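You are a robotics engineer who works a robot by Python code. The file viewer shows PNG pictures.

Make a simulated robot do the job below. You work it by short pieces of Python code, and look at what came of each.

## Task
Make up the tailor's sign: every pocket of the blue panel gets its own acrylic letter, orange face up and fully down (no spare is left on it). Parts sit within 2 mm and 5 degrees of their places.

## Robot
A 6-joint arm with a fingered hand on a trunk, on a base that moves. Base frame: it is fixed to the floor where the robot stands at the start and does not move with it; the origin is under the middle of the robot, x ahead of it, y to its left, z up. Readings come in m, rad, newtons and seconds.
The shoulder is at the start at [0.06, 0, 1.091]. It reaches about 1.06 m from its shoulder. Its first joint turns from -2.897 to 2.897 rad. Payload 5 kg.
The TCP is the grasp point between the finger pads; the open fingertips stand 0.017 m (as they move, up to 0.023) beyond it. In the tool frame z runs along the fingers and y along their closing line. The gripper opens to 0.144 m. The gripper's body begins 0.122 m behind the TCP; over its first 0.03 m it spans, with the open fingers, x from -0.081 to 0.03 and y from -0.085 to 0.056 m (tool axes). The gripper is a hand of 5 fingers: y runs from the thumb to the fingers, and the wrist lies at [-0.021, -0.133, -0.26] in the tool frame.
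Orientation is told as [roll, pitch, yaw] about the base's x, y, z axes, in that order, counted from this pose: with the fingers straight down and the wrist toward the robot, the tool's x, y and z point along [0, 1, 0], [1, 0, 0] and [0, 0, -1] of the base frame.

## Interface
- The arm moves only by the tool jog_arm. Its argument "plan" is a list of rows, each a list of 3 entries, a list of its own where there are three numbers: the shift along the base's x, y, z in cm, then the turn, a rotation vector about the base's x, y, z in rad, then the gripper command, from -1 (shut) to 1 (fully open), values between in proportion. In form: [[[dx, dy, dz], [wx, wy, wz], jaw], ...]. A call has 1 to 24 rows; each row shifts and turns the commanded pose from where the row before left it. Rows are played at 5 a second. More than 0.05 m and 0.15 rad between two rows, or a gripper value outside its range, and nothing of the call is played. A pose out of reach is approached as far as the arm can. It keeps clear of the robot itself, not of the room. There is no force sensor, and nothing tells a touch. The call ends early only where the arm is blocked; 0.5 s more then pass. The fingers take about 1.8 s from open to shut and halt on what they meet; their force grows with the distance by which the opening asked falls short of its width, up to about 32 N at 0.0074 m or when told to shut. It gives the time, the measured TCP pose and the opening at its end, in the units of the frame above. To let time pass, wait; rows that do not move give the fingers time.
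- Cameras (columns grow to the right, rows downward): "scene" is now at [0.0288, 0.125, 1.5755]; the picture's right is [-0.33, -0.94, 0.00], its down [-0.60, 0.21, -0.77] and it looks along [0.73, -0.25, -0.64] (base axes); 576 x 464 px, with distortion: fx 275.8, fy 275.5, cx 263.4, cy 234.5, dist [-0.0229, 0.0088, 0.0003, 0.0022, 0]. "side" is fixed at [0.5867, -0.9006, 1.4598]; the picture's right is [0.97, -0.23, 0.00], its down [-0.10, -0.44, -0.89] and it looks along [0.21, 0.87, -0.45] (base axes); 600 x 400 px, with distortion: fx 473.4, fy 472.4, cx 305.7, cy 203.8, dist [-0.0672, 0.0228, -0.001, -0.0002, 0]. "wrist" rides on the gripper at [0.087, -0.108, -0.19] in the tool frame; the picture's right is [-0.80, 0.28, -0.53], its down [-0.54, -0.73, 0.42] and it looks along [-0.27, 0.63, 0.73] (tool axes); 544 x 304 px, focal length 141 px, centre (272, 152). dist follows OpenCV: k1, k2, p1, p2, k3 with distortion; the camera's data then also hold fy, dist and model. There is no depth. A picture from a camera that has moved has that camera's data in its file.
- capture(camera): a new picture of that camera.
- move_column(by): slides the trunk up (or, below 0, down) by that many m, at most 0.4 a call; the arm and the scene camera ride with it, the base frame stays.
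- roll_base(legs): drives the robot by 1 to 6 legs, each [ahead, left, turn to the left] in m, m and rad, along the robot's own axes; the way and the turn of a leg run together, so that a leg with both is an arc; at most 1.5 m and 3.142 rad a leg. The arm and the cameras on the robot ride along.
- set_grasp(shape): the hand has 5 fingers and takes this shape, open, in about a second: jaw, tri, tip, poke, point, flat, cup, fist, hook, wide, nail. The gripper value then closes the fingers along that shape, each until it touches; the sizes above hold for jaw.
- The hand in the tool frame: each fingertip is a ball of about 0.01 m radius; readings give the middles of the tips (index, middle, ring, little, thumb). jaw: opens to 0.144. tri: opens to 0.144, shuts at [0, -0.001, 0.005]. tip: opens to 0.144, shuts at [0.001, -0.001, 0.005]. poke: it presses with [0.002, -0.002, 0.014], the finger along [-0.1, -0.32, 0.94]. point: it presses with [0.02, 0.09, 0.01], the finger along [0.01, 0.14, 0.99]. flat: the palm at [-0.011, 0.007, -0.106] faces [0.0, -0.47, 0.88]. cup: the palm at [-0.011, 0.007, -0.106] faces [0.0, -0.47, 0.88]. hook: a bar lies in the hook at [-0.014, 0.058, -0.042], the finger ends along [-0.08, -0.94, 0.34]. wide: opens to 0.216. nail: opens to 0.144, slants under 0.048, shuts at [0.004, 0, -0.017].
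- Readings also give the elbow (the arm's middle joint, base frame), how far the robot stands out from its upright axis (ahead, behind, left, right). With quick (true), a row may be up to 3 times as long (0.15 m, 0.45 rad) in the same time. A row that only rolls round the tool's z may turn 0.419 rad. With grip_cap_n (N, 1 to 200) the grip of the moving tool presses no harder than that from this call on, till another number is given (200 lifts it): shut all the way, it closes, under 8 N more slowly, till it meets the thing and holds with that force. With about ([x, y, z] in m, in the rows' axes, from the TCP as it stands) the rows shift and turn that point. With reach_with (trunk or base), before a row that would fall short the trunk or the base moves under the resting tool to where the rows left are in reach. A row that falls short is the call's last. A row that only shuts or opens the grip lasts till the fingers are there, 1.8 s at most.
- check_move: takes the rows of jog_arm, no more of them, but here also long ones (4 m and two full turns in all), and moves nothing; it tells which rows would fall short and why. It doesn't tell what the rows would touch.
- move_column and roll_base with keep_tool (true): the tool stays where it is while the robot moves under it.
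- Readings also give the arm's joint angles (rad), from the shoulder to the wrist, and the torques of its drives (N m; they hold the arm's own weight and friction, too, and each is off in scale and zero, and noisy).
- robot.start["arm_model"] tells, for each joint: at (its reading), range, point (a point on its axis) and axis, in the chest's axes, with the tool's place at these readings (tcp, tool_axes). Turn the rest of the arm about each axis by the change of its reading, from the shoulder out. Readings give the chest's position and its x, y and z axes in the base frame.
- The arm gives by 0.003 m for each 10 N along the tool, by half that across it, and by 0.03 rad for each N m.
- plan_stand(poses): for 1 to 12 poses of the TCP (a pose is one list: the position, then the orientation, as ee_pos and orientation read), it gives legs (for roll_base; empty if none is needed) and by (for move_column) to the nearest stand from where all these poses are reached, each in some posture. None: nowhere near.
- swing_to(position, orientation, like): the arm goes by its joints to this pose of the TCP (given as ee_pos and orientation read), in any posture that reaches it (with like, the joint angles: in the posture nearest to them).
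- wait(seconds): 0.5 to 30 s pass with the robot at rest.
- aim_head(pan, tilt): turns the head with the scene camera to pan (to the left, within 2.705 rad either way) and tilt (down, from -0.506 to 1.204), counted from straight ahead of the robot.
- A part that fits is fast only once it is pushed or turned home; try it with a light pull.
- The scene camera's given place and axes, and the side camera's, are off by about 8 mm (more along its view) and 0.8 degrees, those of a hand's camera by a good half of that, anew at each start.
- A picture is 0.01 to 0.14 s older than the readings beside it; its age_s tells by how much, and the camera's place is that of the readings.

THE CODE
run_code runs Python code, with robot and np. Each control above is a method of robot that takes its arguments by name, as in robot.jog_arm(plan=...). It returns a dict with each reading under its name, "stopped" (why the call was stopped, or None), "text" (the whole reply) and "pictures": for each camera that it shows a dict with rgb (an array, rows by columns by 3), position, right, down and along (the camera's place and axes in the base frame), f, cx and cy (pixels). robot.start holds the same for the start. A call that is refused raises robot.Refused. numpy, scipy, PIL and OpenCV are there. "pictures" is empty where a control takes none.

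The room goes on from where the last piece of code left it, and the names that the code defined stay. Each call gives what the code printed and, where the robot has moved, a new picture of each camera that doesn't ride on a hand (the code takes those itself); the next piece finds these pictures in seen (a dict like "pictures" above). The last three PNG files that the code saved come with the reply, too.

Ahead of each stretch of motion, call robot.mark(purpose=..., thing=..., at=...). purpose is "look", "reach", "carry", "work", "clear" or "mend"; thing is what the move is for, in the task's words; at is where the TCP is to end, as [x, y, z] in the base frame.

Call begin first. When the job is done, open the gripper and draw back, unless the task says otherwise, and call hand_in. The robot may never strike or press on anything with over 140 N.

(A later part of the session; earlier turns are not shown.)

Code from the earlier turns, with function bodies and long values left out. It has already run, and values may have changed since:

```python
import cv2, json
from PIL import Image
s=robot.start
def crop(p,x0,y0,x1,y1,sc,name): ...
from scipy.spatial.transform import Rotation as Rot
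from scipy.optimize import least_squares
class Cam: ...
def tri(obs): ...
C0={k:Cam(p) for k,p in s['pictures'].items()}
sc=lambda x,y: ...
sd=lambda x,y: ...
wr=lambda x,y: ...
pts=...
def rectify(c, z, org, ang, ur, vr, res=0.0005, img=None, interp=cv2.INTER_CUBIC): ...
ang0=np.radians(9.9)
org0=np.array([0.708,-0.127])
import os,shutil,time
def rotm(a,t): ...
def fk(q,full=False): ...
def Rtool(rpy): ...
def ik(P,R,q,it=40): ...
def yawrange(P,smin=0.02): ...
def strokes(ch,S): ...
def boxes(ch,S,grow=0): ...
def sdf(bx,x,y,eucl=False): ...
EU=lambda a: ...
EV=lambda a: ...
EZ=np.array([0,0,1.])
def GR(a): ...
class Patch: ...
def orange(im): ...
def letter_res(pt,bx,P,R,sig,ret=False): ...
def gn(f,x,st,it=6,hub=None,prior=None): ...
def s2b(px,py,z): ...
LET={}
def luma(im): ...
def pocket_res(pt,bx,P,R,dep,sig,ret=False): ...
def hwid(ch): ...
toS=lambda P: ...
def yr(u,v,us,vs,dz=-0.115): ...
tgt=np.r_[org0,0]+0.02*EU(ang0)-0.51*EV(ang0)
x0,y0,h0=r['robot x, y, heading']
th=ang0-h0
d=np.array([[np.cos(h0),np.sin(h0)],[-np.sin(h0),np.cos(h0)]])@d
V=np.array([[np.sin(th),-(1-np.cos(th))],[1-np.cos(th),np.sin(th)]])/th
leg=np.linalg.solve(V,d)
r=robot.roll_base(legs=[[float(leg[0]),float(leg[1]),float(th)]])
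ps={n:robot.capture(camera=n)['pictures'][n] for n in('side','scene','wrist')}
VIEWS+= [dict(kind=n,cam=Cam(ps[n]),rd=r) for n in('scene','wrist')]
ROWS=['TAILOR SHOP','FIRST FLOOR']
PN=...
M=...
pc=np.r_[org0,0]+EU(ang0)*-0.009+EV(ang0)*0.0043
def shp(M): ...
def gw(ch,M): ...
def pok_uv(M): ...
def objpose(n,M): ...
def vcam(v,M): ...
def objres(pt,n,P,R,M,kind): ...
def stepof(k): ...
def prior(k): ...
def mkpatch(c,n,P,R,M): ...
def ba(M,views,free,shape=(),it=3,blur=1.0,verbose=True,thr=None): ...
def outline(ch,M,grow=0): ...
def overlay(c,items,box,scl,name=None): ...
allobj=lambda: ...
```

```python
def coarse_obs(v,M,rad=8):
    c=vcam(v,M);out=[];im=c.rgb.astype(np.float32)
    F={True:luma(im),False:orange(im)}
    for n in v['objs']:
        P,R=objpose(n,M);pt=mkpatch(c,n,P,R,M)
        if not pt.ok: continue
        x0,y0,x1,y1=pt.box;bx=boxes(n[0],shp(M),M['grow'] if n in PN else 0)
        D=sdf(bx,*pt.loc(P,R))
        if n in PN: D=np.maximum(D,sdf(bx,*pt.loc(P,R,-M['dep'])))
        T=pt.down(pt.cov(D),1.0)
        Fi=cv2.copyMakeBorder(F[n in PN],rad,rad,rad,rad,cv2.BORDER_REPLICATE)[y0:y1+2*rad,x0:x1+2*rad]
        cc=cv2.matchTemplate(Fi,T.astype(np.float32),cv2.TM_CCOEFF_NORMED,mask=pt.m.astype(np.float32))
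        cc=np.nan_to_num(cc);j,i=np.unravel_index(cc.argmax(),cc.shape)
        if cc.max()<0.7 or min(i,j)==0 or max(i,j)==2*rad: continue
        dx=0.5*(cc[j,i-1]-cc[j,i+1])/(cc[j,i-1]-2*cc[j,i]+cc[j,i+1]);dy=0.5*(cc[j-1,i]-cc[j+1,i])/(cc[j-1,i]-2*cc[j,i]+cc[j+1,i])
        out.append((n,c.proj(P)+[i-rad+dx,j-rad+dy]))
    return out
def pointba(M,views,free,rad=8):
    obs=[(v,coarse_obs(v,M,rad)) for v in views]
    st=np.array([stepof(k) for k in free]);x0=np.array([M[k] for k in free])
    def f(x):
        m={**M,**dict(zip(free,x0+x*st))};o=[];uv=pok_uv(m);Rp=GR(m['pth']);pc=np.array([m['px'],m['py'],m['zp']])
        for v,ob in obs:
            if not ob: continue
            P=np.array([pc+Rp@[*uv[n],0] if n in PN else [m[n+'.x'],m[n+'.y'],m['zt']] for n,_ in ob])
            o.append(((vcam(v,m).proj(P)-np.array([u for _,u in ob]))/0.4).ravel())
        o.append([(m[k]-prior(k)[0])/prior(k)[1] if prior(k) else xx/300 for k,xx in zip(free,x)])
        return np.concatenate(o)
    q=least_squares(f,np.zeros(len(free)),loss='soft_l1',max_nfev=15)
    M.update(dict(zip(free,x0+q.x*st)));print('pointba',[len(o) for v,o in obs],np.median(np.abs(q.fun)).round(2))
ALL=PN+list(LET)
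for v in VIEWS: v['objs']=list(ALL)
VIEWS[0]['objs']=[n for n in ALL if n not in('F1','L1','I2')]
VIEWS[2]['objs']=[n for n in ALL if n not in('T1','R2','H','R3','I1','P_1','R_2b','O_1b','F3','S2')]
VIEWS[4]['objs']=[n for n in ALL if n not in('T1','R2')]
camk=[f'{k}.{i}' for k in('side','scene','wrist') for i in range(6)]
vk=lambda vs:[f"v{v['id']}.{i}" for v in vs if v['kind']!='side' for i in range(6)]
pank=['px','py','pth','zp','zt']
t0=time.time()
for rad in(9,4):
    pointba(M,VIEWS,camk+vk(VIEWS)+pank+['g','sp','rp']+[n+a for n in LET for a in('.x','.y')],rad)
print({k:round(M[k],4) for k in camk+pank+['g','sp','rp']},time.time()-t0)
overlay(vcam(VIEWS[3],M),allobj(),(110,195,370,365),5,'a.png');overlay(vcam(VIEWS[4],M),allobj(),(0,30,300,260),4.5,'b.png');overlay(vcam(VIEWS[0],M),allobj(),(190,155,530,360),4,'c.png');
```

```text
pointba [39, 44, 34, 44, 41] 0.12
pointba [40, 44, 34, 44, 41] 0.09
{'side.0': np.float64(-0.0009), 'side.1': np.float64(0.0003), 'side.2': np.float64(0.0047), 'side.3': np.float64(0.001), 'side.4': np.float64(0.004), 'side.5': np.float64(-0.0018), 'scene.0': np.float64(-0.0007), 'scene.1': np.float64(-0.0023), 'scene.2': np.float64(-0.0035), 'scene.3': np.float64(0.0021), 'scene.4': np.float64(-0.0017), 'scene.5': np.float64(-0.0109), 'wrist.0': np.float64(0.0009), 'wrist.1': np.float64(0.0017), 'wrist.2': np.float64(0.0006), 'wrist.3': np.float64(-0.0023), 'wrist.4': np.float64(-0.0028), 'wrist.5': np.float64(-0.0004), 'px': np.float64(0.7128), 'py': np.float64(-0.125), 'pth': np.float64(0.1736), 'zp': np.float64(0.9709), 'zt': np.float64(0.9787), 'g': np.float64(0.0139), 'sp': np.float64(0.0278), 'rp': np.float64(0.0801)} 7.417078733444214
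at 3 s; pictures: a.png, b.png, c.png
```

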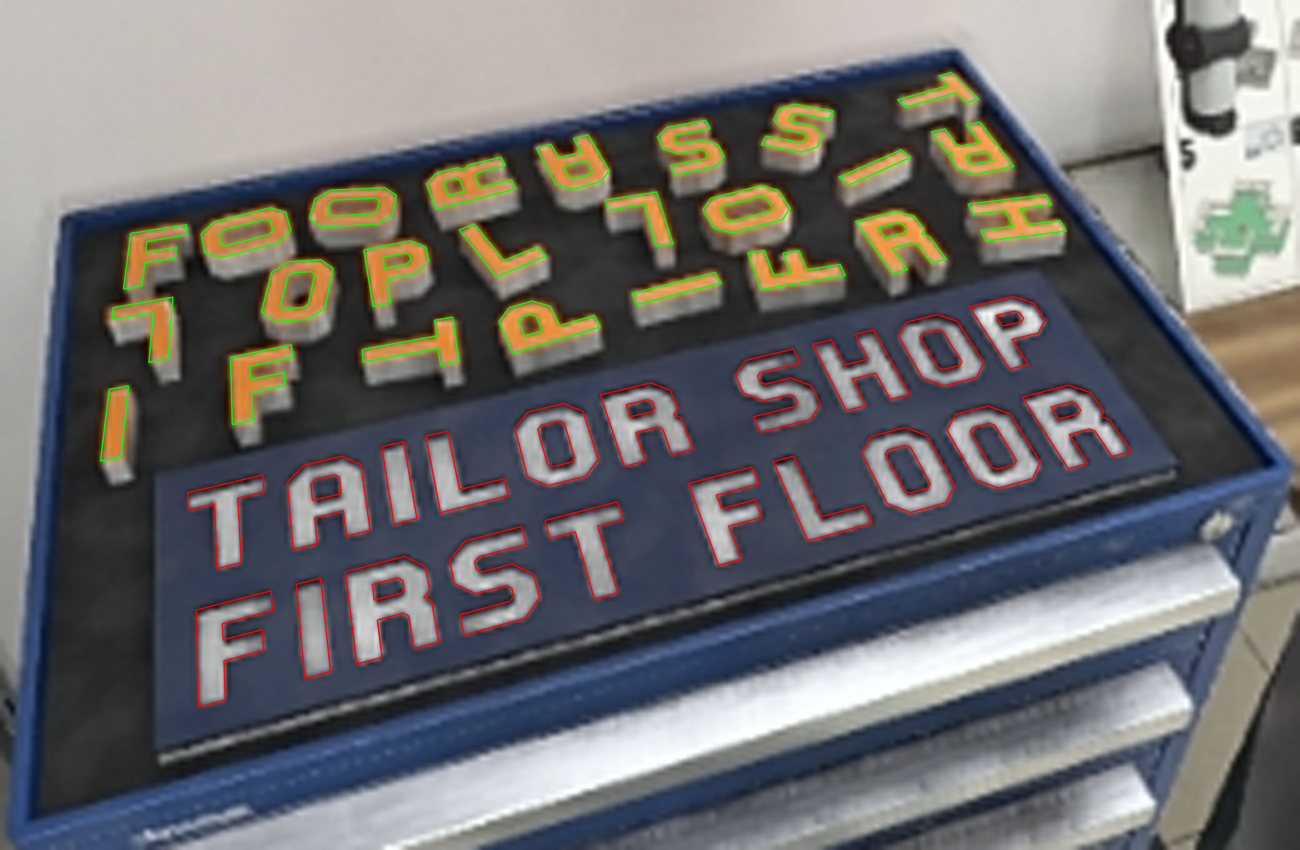

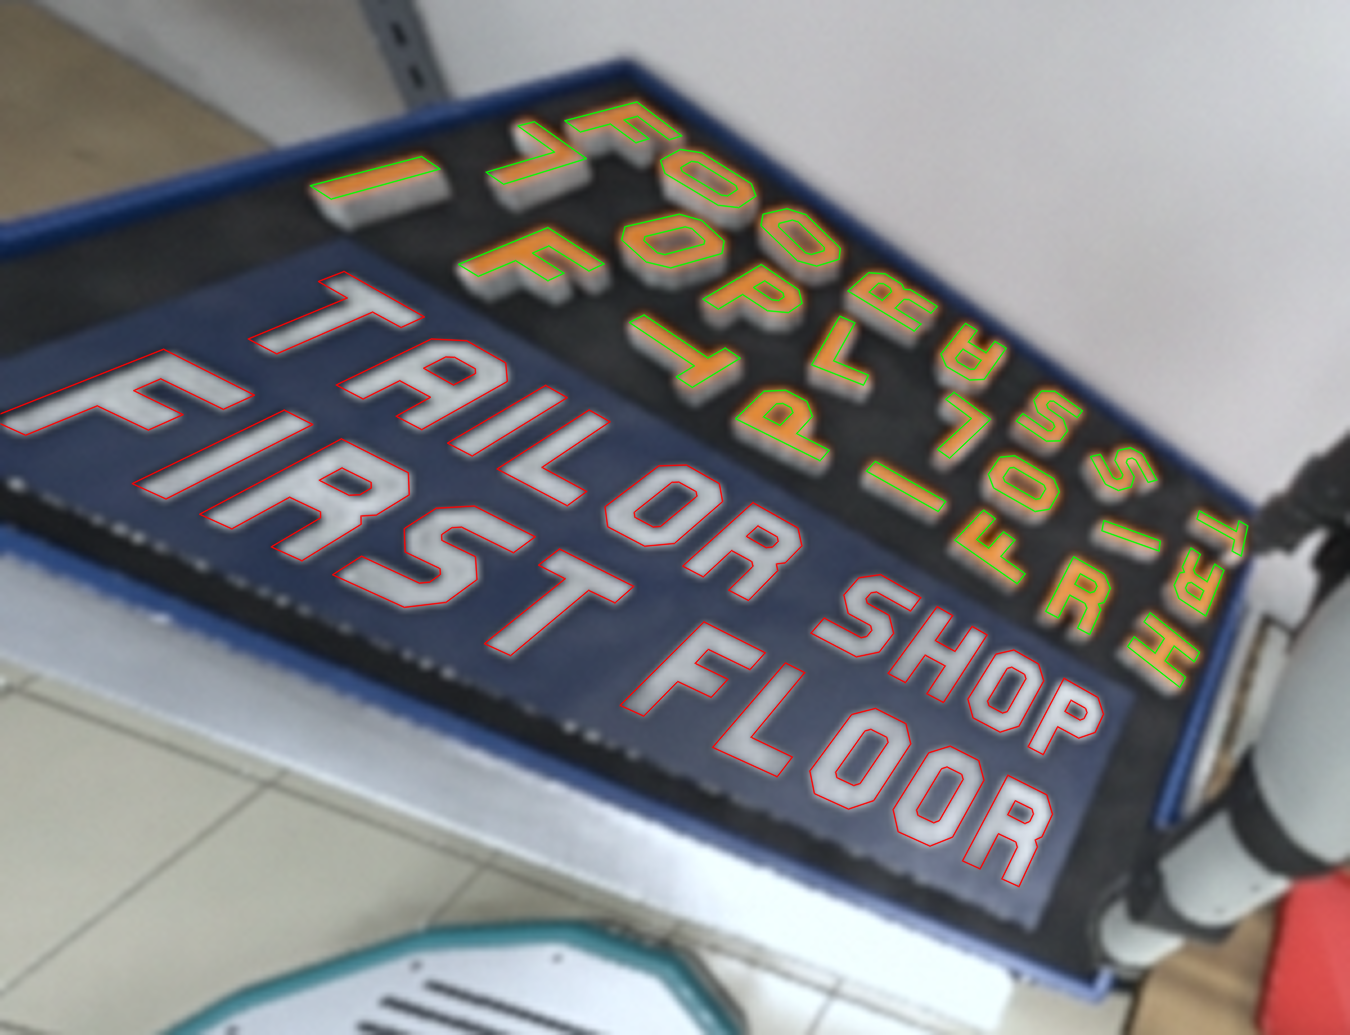

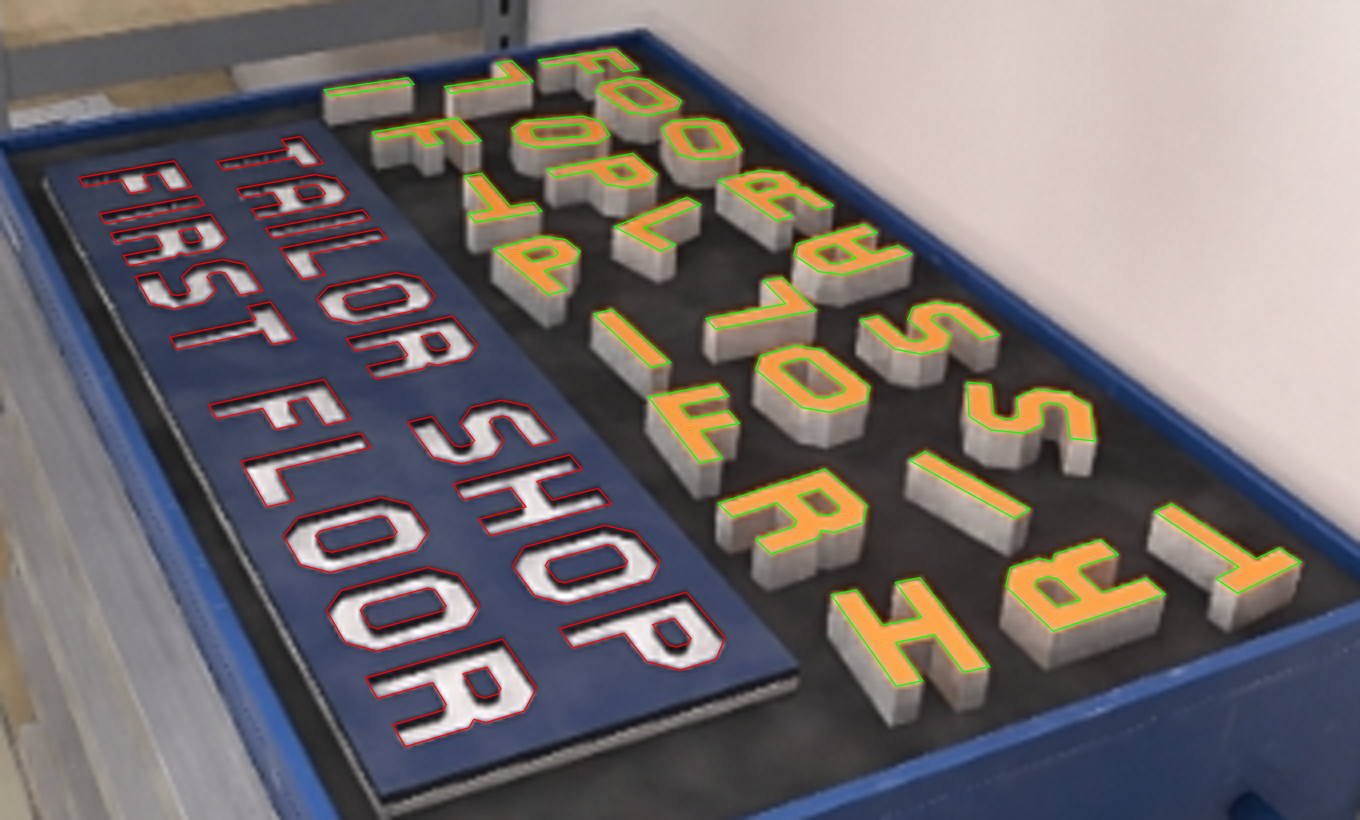

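```python
t0=time.time()
letk=lambda names:[n+a for n in names for a in('.x','.y','.th')]
sigk=[k+a for k in('side','scene','wrist') for a in('.sl','.sc')]
sd_,stat=ba(M,VIEWS,camk+vk(VIEWS)+pank+['g','sp','rp']+letk(LET),shape=['grow','dep','H','W','t','wL','wF2','c','yA']+sigk,it=4)
print(time.time()-t0)
def show(ks,sd_): print('; '.join(f'{k} {M[k]*1000:.2f}±{sd_.get(k,0)*1000:.2f}' for k in ks))
show(camk,sd_);show(pank+['g','sp','rp','grow','dep','H','W','t','wL','wF2','c','yA']+sigk,sd_);show(vk(VIEWS),sd_)
```

```text
step 17.2 {0: (41, 8.1), 1: (44, 8.6), 2: (34, 8.7), 3: (44, 6.8), 4: (41, 7.6)}
step 4.6 {0: (41, 7.4), 1: (44, 8.2), 2: (34, 7.4), 3: (44, 6.2), 4: (41, 7.4)}
step 1.2 {0: (41, 7.2), 1: (44, 8.2), 2: (34, 7.4), 3: (44, 6.1), 4: (41, 7.5)}
step 0.9 {0: (41, 7.3), 1: (44, 8.2), 2: (34, 7.2), 3: (44, 6.1), 4: (41, 7.5)}
17.809797048568726
side.0 -1.36±4.02; side.1 0.32±3.47; side.2 5.54±2.87; side.3 -0.15±0.32; side.4 4.20±2.58; side.5 -1.98±1.33; scene.0 -1.05±3.27; scene.1 -0.31±3.35; scene.2 -2.60±3.19; scene.3 2.59±1.52; scene.4 -2.26±2.60; scene.5 -11.65±2.29; wrist.0 0.30±3.13; wrist.1 -1.80±2.86; wrist.2 0.85±3.31; wrist.3 -7.01±2.10; wrist.4 -3.79±1.93; wrist.5 -3.70±2.52
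px 712.62±2.76; py -124.08±2.63; pth 174.68±2.86; zp 970.09±3.63; zt 976.89±3.63; g 13.44±0.07; sp 27.73±0.09; rp 80.05±0.06; grow 0.71±0.04; dep 5.79±0.06; H 56.58±0.07; W 39.64±0.07; t 11.69±0.06; wL 36.52±0.08; wF2 30.98±0.18; c 6.04±0.06; yA -4.51±0.16; side.sl 521.22±19.21; side.sc 669.87±21.94; scene.sl 495.50±16.14; scene.sc 610.02±18.25; wrist.sl 878.40±28.17; wrist.sc 687.36±28.63
v1.0 0.66±0.62; v1.1 -0.31±0.58; v1.2 -0.15±0.55; v1.3 -0.64±1.44; v1.4 -0.57±1.44; v1.5 0.11±1.42; v2.0 0.20±0.60; v2.1 -0.97±0.61; v2.2 -0.42±0.56; v2.3 -1.37±1.46; v2.4 0.26±1.51; v2.5 0.24±1.45; v3.0 -0.67±0.61; v3.1 0.30±0.58; v3.2 0.13±0.55; v3.3 0.71±1.44; v3.4 0.51±1.44; v3.5 -0.43±1.42; v4.0 -0.19±0.60; v4.1 0.93±0.61; v4.2 0.44±0.56; v4.3 0.83±1.46; v4.4 -0.55±1.50; v4.5 -0.53±1.44
at 3 s; pictures: none, as the robot has not moved
```

```python
c=vcam(VIEWS[0],M)
def prof(c,P,d,ts):
    uv=c.proj(P[None]+np.outer(ts,d)).astype(np.float32)
    return cv2.remap(c.rgb.astype(np.float32),uv[None,:,0],uv[None,:,1],cv2.INTER_LINEAR)[0]
ts=np.arange(-0.004,0.03,0.0005)
def down_prof(n,a,b):
    P,R=objpose(n,M);o=0
    for f in np.linspace(0,1,21): o=o+prof(c,P+R@np.r_[np.array(a)*(1-f)+np.array(b)*f,0],-EZ,ts)/21
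    l=luma(o);hi=np.median(l[(ts>0.008)&(ts<0.014)]);lo=np.median(l[ts>0.025]);i=np.where((ts>0.012)&(l<(hi+lo)/2))[0][0]
    return np.interp((hi+lo)/2,[l[i],l[i-1]],[ts[i],ts[i-1]])
print([round(down_prof(*a)*1000,1) for a in [('R2',(-.0196,-.02),(-.0196,.02)),('H',(-.0196,-.02),(-.0196,.02)),('I1',(-.0056,-.02),(-.0056,.02)),('R3',(.0196,-.025),(.0196,-.008)),('O4',(-.008,-.028),(.008,-.028)),('T1',(-.015,.028),(.015,.028))]])
S0=lambda:np.array([M['px'],M['py'],0]);toS=lambda P:(np.asarray(P)-S0())@GR(M['pth']);frS=lambda u,v,z:S0()+GR(M['pth'])@np.array([u,v,z])
cs=[vcam(v,M) for v in VIEWS]
for k,v in pts.items():
    o=[(cs[i],u) for i,u in zip([1,0,2],v) if u is not None];P,e=tri(o);print(k,toS(P).round(4))
def rect2(c,z,ur,vr,res): return rectify(c,z,(M['px'],M['py']),M['pth'],ur,vr,res)
def grid(im,ur,vr,res):
    im=im.copy()
    for u in np.arange(np.ceil(ur[0]/0.02),ur[1]/0.02)*0.02:
        x=int((u-ur[0])/res);im[:8,x]=(255,255,0);cv2.putText(im,f'{u*1000:.0f}',(x-12,22),0,0.35,(255,255,0))
    for v in np.arange(np.ceil(vr[0]/0.02),vr[1]/0.02)*0.02:
        y=min(int((vr[1]-v)/res),im.shape[0]-1);im[y,:8]=(255,255,0);cv2.putText(im,f'{v*1000:.0f}',(10,y+4),0,0.35,(255,255,0))
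    return im
ur,vr=(-0.36,0.36),(-0.13,0.37)
Image.fromarray(grid(rect2(cs[0],M['zp'],ur,vr,0.0005),ur,vr,0.0005)).save('a.png')
Image.fromarray(grid(rect2(cs[4],M['zp'],ur,vr,0.0005),ur,vr,0.0005)).save('b.png')
for n in LET: P,R=objpose(n,M);print(n,(toS(P)[:2]*1000).round(1),round(np.degrees(M[n+'.th']-M['pth']),1),end='; ')
```

```text
[np.float64(18.7), np.float64(20.0), np.float64(19.5), np.float64(19.1), np.float64(19.4), np.float64(18.6)]
cabFL [-0.3352 -0.1059  0.9661]
cabBL [-0.335   0.348   0.9649]
cabBR [0.3372 0.3488 0.9664]
cabFR [ 0.3355 -0.1056  0.9685]
panFL [-0.2732 -0.0854  0.9696]
panBL [-0.2746  0.0833  0.9692]
panBR [0.278  0.0831 0.9701]
panFR [ 0.2732 -0.0859  0.9685]
F1 [-272.8  272. ] -2.0; O1 [-215.7  278.3] 94.8; O2 [-144.7  282.9] 75.9; R1 [-64.9 285. ] 94.8; A [  9.4 284.1] 185.7; S1 [ 93.  276.6] -0.6; S2 [174.3 274.3] -35.3; T1 [286.7 282. ] -83.1; L1 [-282.2  200.4] 181.0; O3 [-186.5  209.6] -12.3; P1 [-123.   207.4] -0.4; L2 [-54.5 214. ] 16.1; L3 [ 36.5 207.3] 176.1; O4 [109.5 197.2] 93.5; I1 [210.5 212.6] 106.3; R2 [285.  210.6] 179.7; I2 [-294.7  127.9] -2.9; F2 [-212.  133.] -0.7; T2 [-125.5  135.7] -93.2; P2 [-41.  133.4] 95.3; I3 [ 43.1 135.8] 92.3; F3 [122.8 133.5] 84.7; R3 [196.6 134.6] 2.9; H [280.8 131.2] 82.0;
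at 3 s; pictures: a.png, b.png
```

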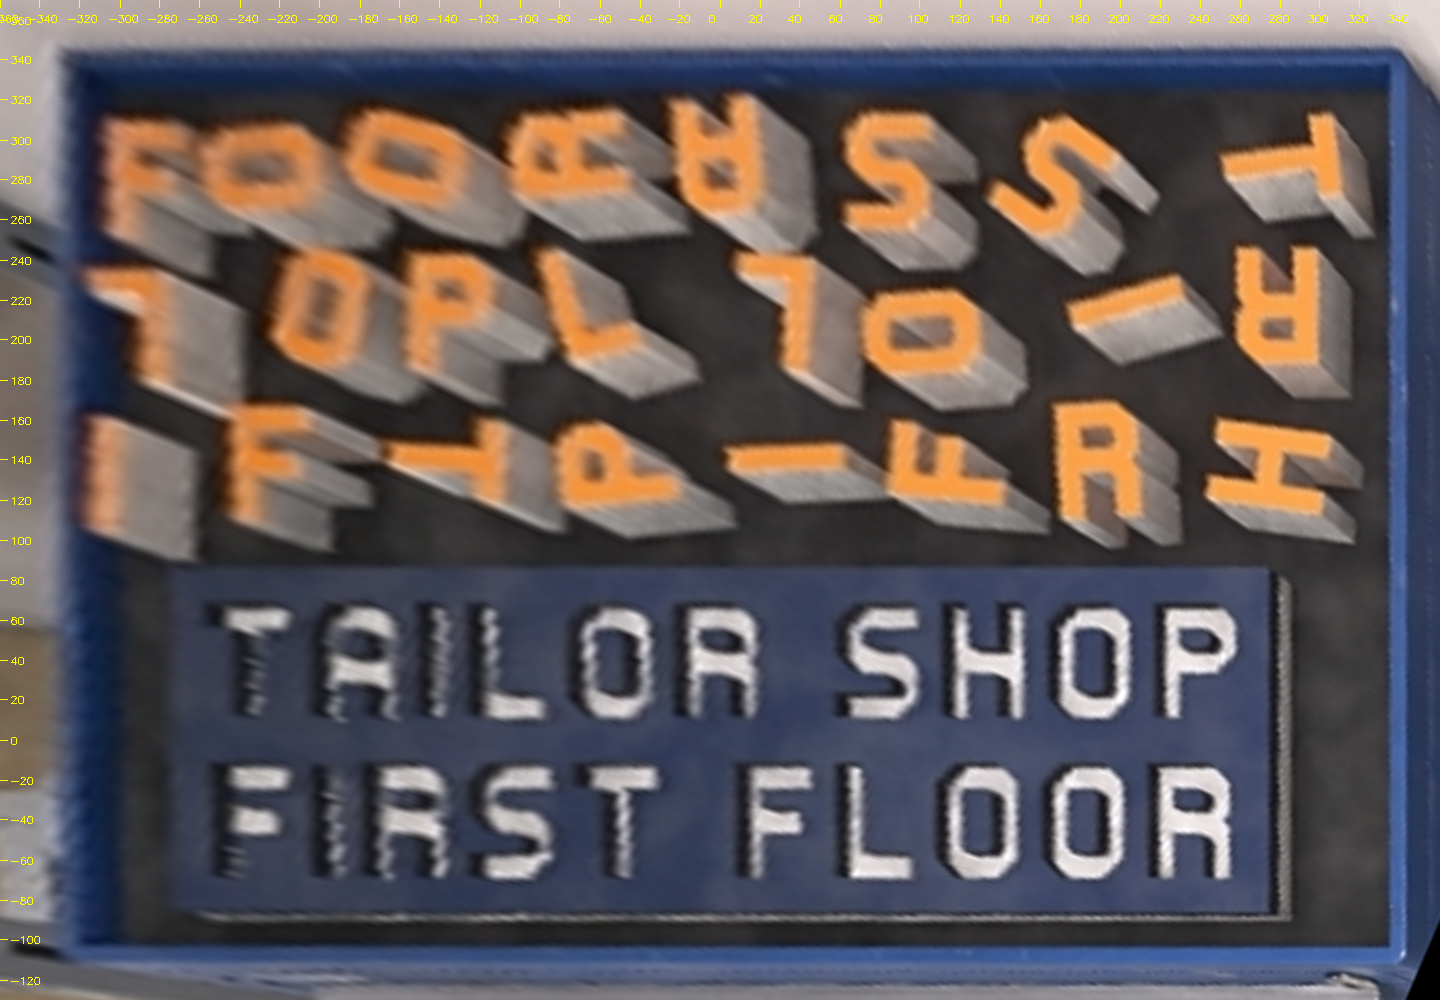

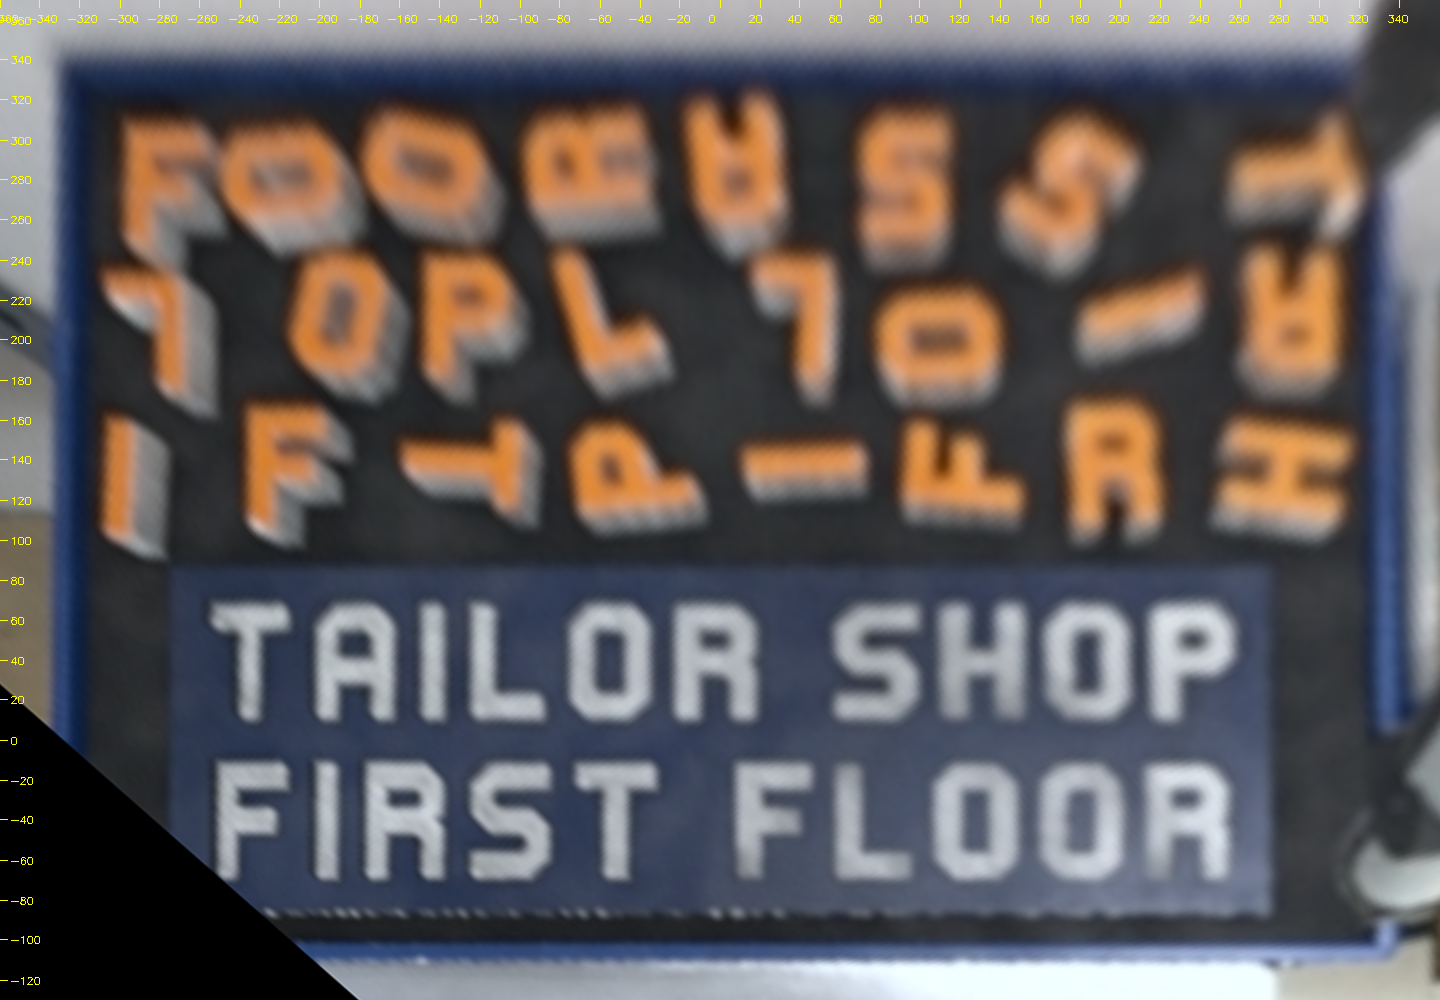

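```python
def toolpose(rd): return np.array(rd['ee_pos']),Rtool(rd['orientation'])
def tips(rd):
    P,R=toolpose(rd);f=np.array(rd['fingertips']);return P+R@f[0],P+R@f[4]
def ballview(c,Ps,rs,half=22,scl=12,ctr=None):
    uv=c.proj(np.mean(Ps,0) if ctr is None else ctr);x0,y0=(np.round(uv)-half).astype(int)
    big=cv2.copyMakeBorder(c.rgb,200,200,200,200,cv2.BORDER_CONSTANT)
    im=cv2.resize(big[y0+200:y0+200+2*half,x0+200:x0+200+2*half],None,fx=scl,fy=scl,interpolation=cv2.INTER_CUBIC)
    im=(255*(im/255.)**0.7).astype(np.uint8)
    for P,r_ in zip(Ps,rs):
        d=P-c.pos;d/=np.linalg.norm(d);a=np.cross(d,EZ);a/=np.linalg.norm(a);b=np.cross(d,a);t=np.linspace(0,2*np.pi,40)
        u=(c.proj(P+r_*(np.outer(np.cos(t),a)+np.outer(np.sin(t),b)))-[x0,y0]+.5)*scl-.5
        cv2.polylines(im,[np.round(u*8).astype(np.int32)],True,(0,255,0),1,cv2.LINE_AA,3)
    return im
def cal(kind,p): return Cam(p).adj([M[f'{kind}.{i}'] for i in range(6)])
ti,tt=tips(r);ti0,tt0=tips(s)
rows_=[np.hstack([ballview(c,[P],[0.01],16,11) for c,P in zip([cs[0],cal('side',ps['side']),cs[3],cal('wrist',ps['wrist'])],[a0,a,a,a])]) for a0,a in((tt0,tt),(ti0,ti))]
Image.fromarray(np.vstack(rows_)).save('a.png')
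for v in VIEWS:
    if v['kind']=='wrist':
        P,R=toolpose(v['rd']);print(R.T@(v['cam'].pos-P),Rot.from_matrix(R.T@v['cam'].R).as_rotvec())
```

```text
[ 0.08830766 -0.10742099 -0.19080752] [-0.6107779   0.80138776  2.48293266]
[ 0.08780173 -0.10748469 -0.18979069] [-0.61114783  0.80387078  2.48166308]
at 3 s; pictures: a.png
```

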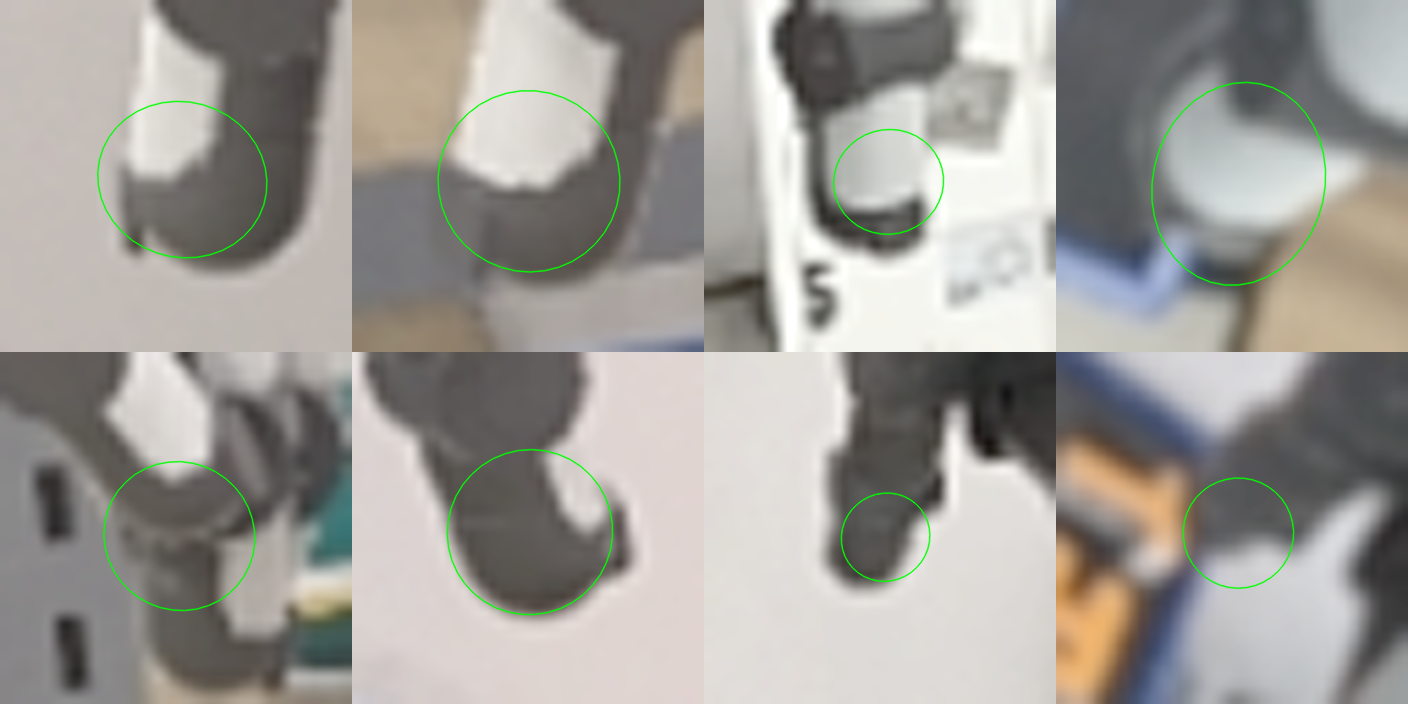

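```python
ST=dict(P=np.array(r['ee_pos']),yaw=r['orientation'][2],jaw=1.0,rd=r)
LOG=[]
gap2cmd=lambda g:float(np.clip(g/0.072-1,-1,1))
def run(way,cap=None):
    # way: list of (P,yaw,jaw) absolute commanded poses
    rows=[];P,y=ST['P'],ST['yaw']
    for P1,y1,j in way:
        rows.append([[float(a) for a in (np.array(P1)-P)*100],[0.,0.,float(y1-y)],float(j)]);P,y=np.array(P1),y1
    kw={} if cap is None else dict(grip_cap_n=cap)
    rd=robot.jog_arm(plan=rows,**kw)
    ST.update(P=P,yaw=y,jaw=way[-1][2],rd=rd);LOG.append((P.copy(),y,way[-1][2],rd))
    f=np.array(rd['fingertips'])*1000
    print(f"t {rd['t']} n {len(rows)} err",((np.array(rd['ee_pos'])-P)*1000).round(1),'rpy',np.round(np.degrees([*rd['orientation'][:2],(rd['orientation'][2]-y+np.pi)%(2*np.pi)-np.pi]),2),'gap',round(rd['finger_gap']*1000,1),'idx',f[0],'thb',f[4],rd['stopped'] or '')
    if rd['stopped']: print(rd['text']);raise RuntimeError('stopped')
    return rd
def ease(n):
    if n<=2: return np.arange(1,n+1)/n
    v=np.minimum(np.minimum(np.arange(1,n+1),np.arange(n,0,-1))/2.2,1);return np.cumsum(v)/v.sum()
def line(P1,y1,j1,step=0.04,astep=0.14,P0=None,y0=None,j0=None):
    P0=ST['P'] if P0 is None else P0;y0=ST['yaw'] if y0 is None else y0;j0=ST['jaw'] if j0 is None else j0
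    n=1
    while True:
        e=ease(n);m=np.diff(np.r_[0,e]).max()
        if np.linalg.norm(P1-P0)*m<=step and abs(y1-y0)*m<=astep: break
        n+=1
    return [(P0+(P1-P0)*a,y0+(y1-y0)*a,j0+(j1-j0)*a) for a in e]
def snap(kinds=('wrist',)):
    out={}
    for k in kinds:
        p=robot.capture(camera=k)['pictures'][k];v=dict(kind=k,cam=Cam(p),rd=ST['rd'],id=len(VIEWS),objs=[],cmd=(ST['P'].copy(),ST['yaw']),age=p['age_s'])
        VIEWS.append(v);out[k]=v
        for j in range(6): M[f"v{v['id']}.{j}"]=0.
    return out
P,R=objpose('R3',M);yaw=M['R3.th']-np.pi/2
Pg=P+R@[0,0.005,0];Ph=Pg+[0,0,0.05]
print(Ph,np.degrees(yaw))
print(robot.check_move(plan=[[[float(a) for a in (Ph-ST['P'])*100],[0,0,float(yaw-ST['yaw'])],gap2cmd(0.049)]])['text'])
robot.mark(purpose='reach',thing='letter R',at=[float(a) for a in Pg])
P0,y0=ST['P'].copy(),ST['yaw']
W=[]
run(line(np.r_[P0[:2]+(Ph[:2]-P0[:2])*0.6,1.11],y0+(yaw-y0)*0.35,gap2cmd(0.064)));W.append(snap(('wrist','side','scene')))
crop(W[-1]['wrist']['cam'].rgb,0,0,544,304,2.5,'a.png')
```

```text
[ 0.88419279 -0.29321008  1.02688796] -77.07688621160267
every row is in reach
fingertips at the last pose, as now bent (base frame): [[0.901, -0.367, 1.021], [0.87, -0.291, 1.094], [0.847, -0.291, 1.106], [0.831, -0.294, 1.114], [0.866, -0.212, 1.024]]
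t 4.7 n 6 err [ 1.9 -0.5 -0.5] rpy [-0.11  0.11 -0.09] gap 66.7 idx [ 1.2 42.1  5.8] thb [  0.1 -44.9   3.5]
at 5 s; pictures: scene, side, a.png
```

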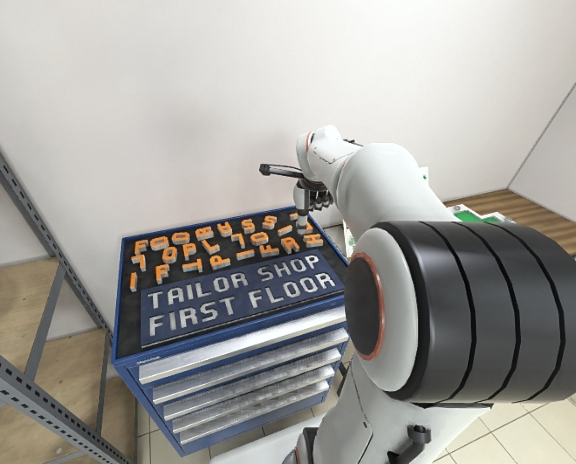

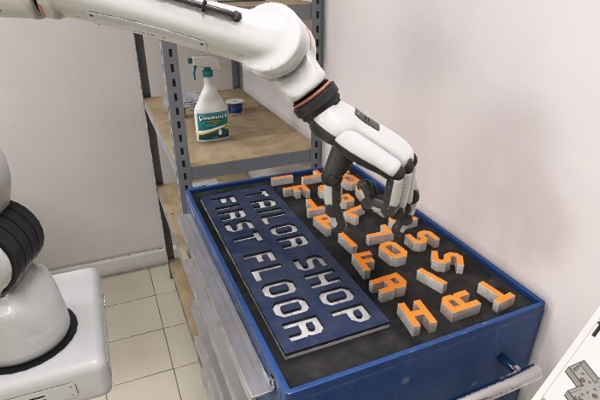

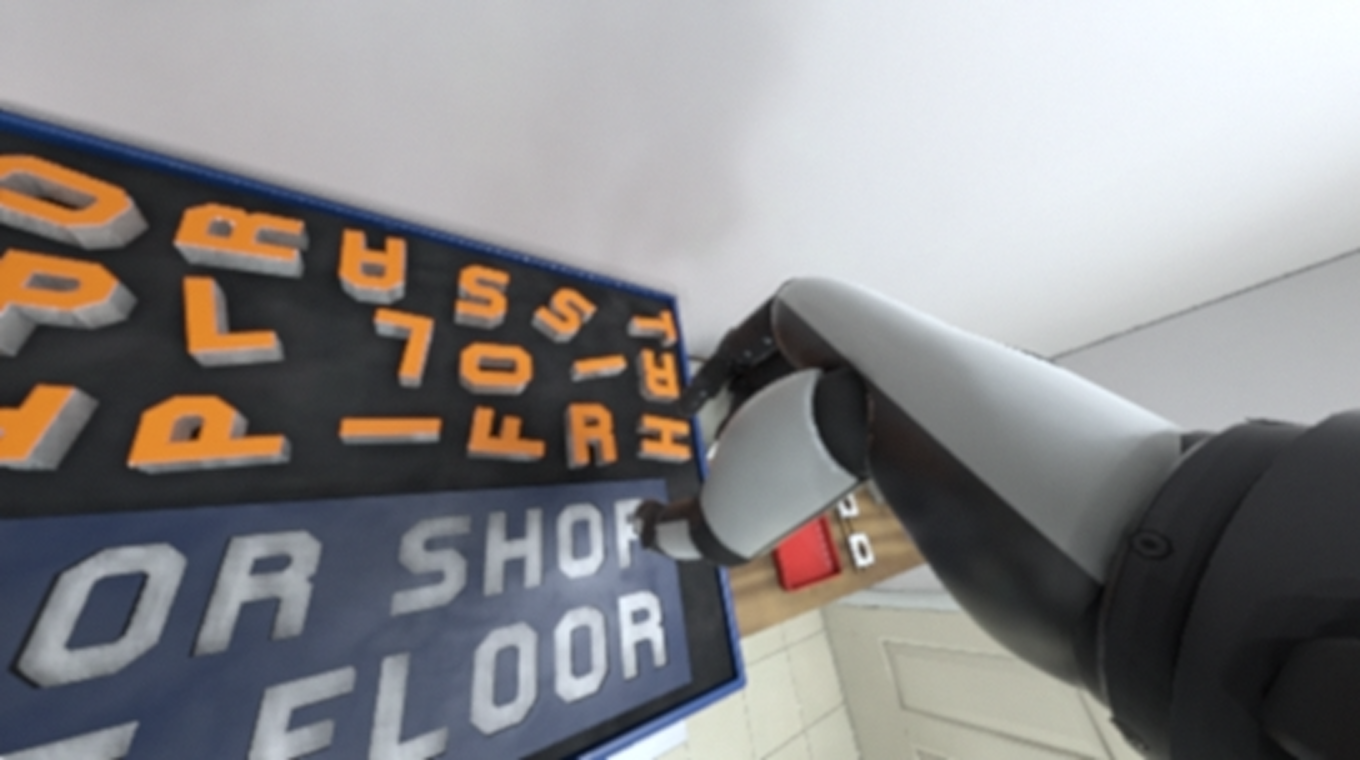

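```python
print(ST['rd']['text'])
P,R=toolpose(ST['rd']);c=W[-1]['wrist']['cam'];print(R.T@(c.pos-P),Rot.from_matrix(R.T@c.R).as_rotvec())
for i in range(2):
    p=robot.capture(camera='wrist')['pictures']['wrist'];print(p['position'],c.pos,p['age_s'],np.abs(p['rgb'].astype(float)-c.rgb).mean())
crop(W[-1]['side']['cam'].rgb,300,130,440,250,8,'b.png')
run(line(np.r_[P0[:2]+(Ph[:2]-P0[:2])*0.9,1.06],y0+(yaw-y0)*0.7,gap2cmd(0.056)));W.append(snap(('wrist','side','scene')))
run(line(Ph,yaw,gap2cmd(0.046)));W.append(snap(('wrist','side','scene')))
crop(W[-1]['wrist']['cam'].rgb,0,0,544,304,2.5,'a.png')
crop(W[-1]['side']['cam'].rgb,330,190,470,320,8,'c.png')
```

```text
t: 4.7
ee_pos: [0.8248, -0.3147, 1.1095]
orientation: [-0.002, 0.002, -0.36]
finger_gap: 0.0667
shape: tip
fingertips: [[0.0012, 0.0421, 0.0058], [-0.0136, -0.0049, -0.067], [-0.0356, -0.0096, -0.0787], [-0.052, -0.011, -0.0872], [0.0001, -0.0449, 0.0035]]
joint angles: [0.333, -0.03, 0.0, 1.88, -0.396, 0.778, 0.108]
joint torques: [-0.86, -17.73, -1.72, -17.08, -0.5, -2.21, 0.22]
elbow: [0.2929, -0.2253, 1.4436]
joints allow a turn about the tool's z of: [2.094, -2.094]
trunk travel left (down, up): [-0.5, 0.09]
robot x, y, heading: [0.2038, -0.2296, 0.172]
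stands out: [0.668, 0.319, 0.319, 0.319]
chest position: [0.2055, -0.2285, 1.0909]
chest axes: [[0.985, 0.1725, -0.0007], [-0.1725, 0.985, 0.0], [0.0007, 0.0001, 1.0]]
head pan, tilt: [-0.335, 0.689]
[ 0.08806471 -0.1080377  -0.18996081] [-0.6115156   0.7972159   2.48052578]
[ 0.7552 -0.194   1.2995] [ 0.7552 -0.194   1.2995] 0.099 15.373899477554179
[ 0.7552 -0.194   1.2995] [ 0.7552 -0.194   1.2995] 0.099 5.096196949174407
t 6.9 n 6 err [ 0.2 -1.2 -1. ] rpy [-0.06  0.   -0.07] gap 56.6 idx [-0.5 38.2  4.3] thb [  0.1 -39.4   4.4] 
t 8.4 n 5 err [ 0.6 -0.9 -0.2] rpy [ 0.   -0.11 -0.16] gap 48.0 idx [-1.  33.1  5.1] thb [ -0.1 -34.2   3.5]
at 8 s; pictures: scene, side, b.png, a.png, c.png
```

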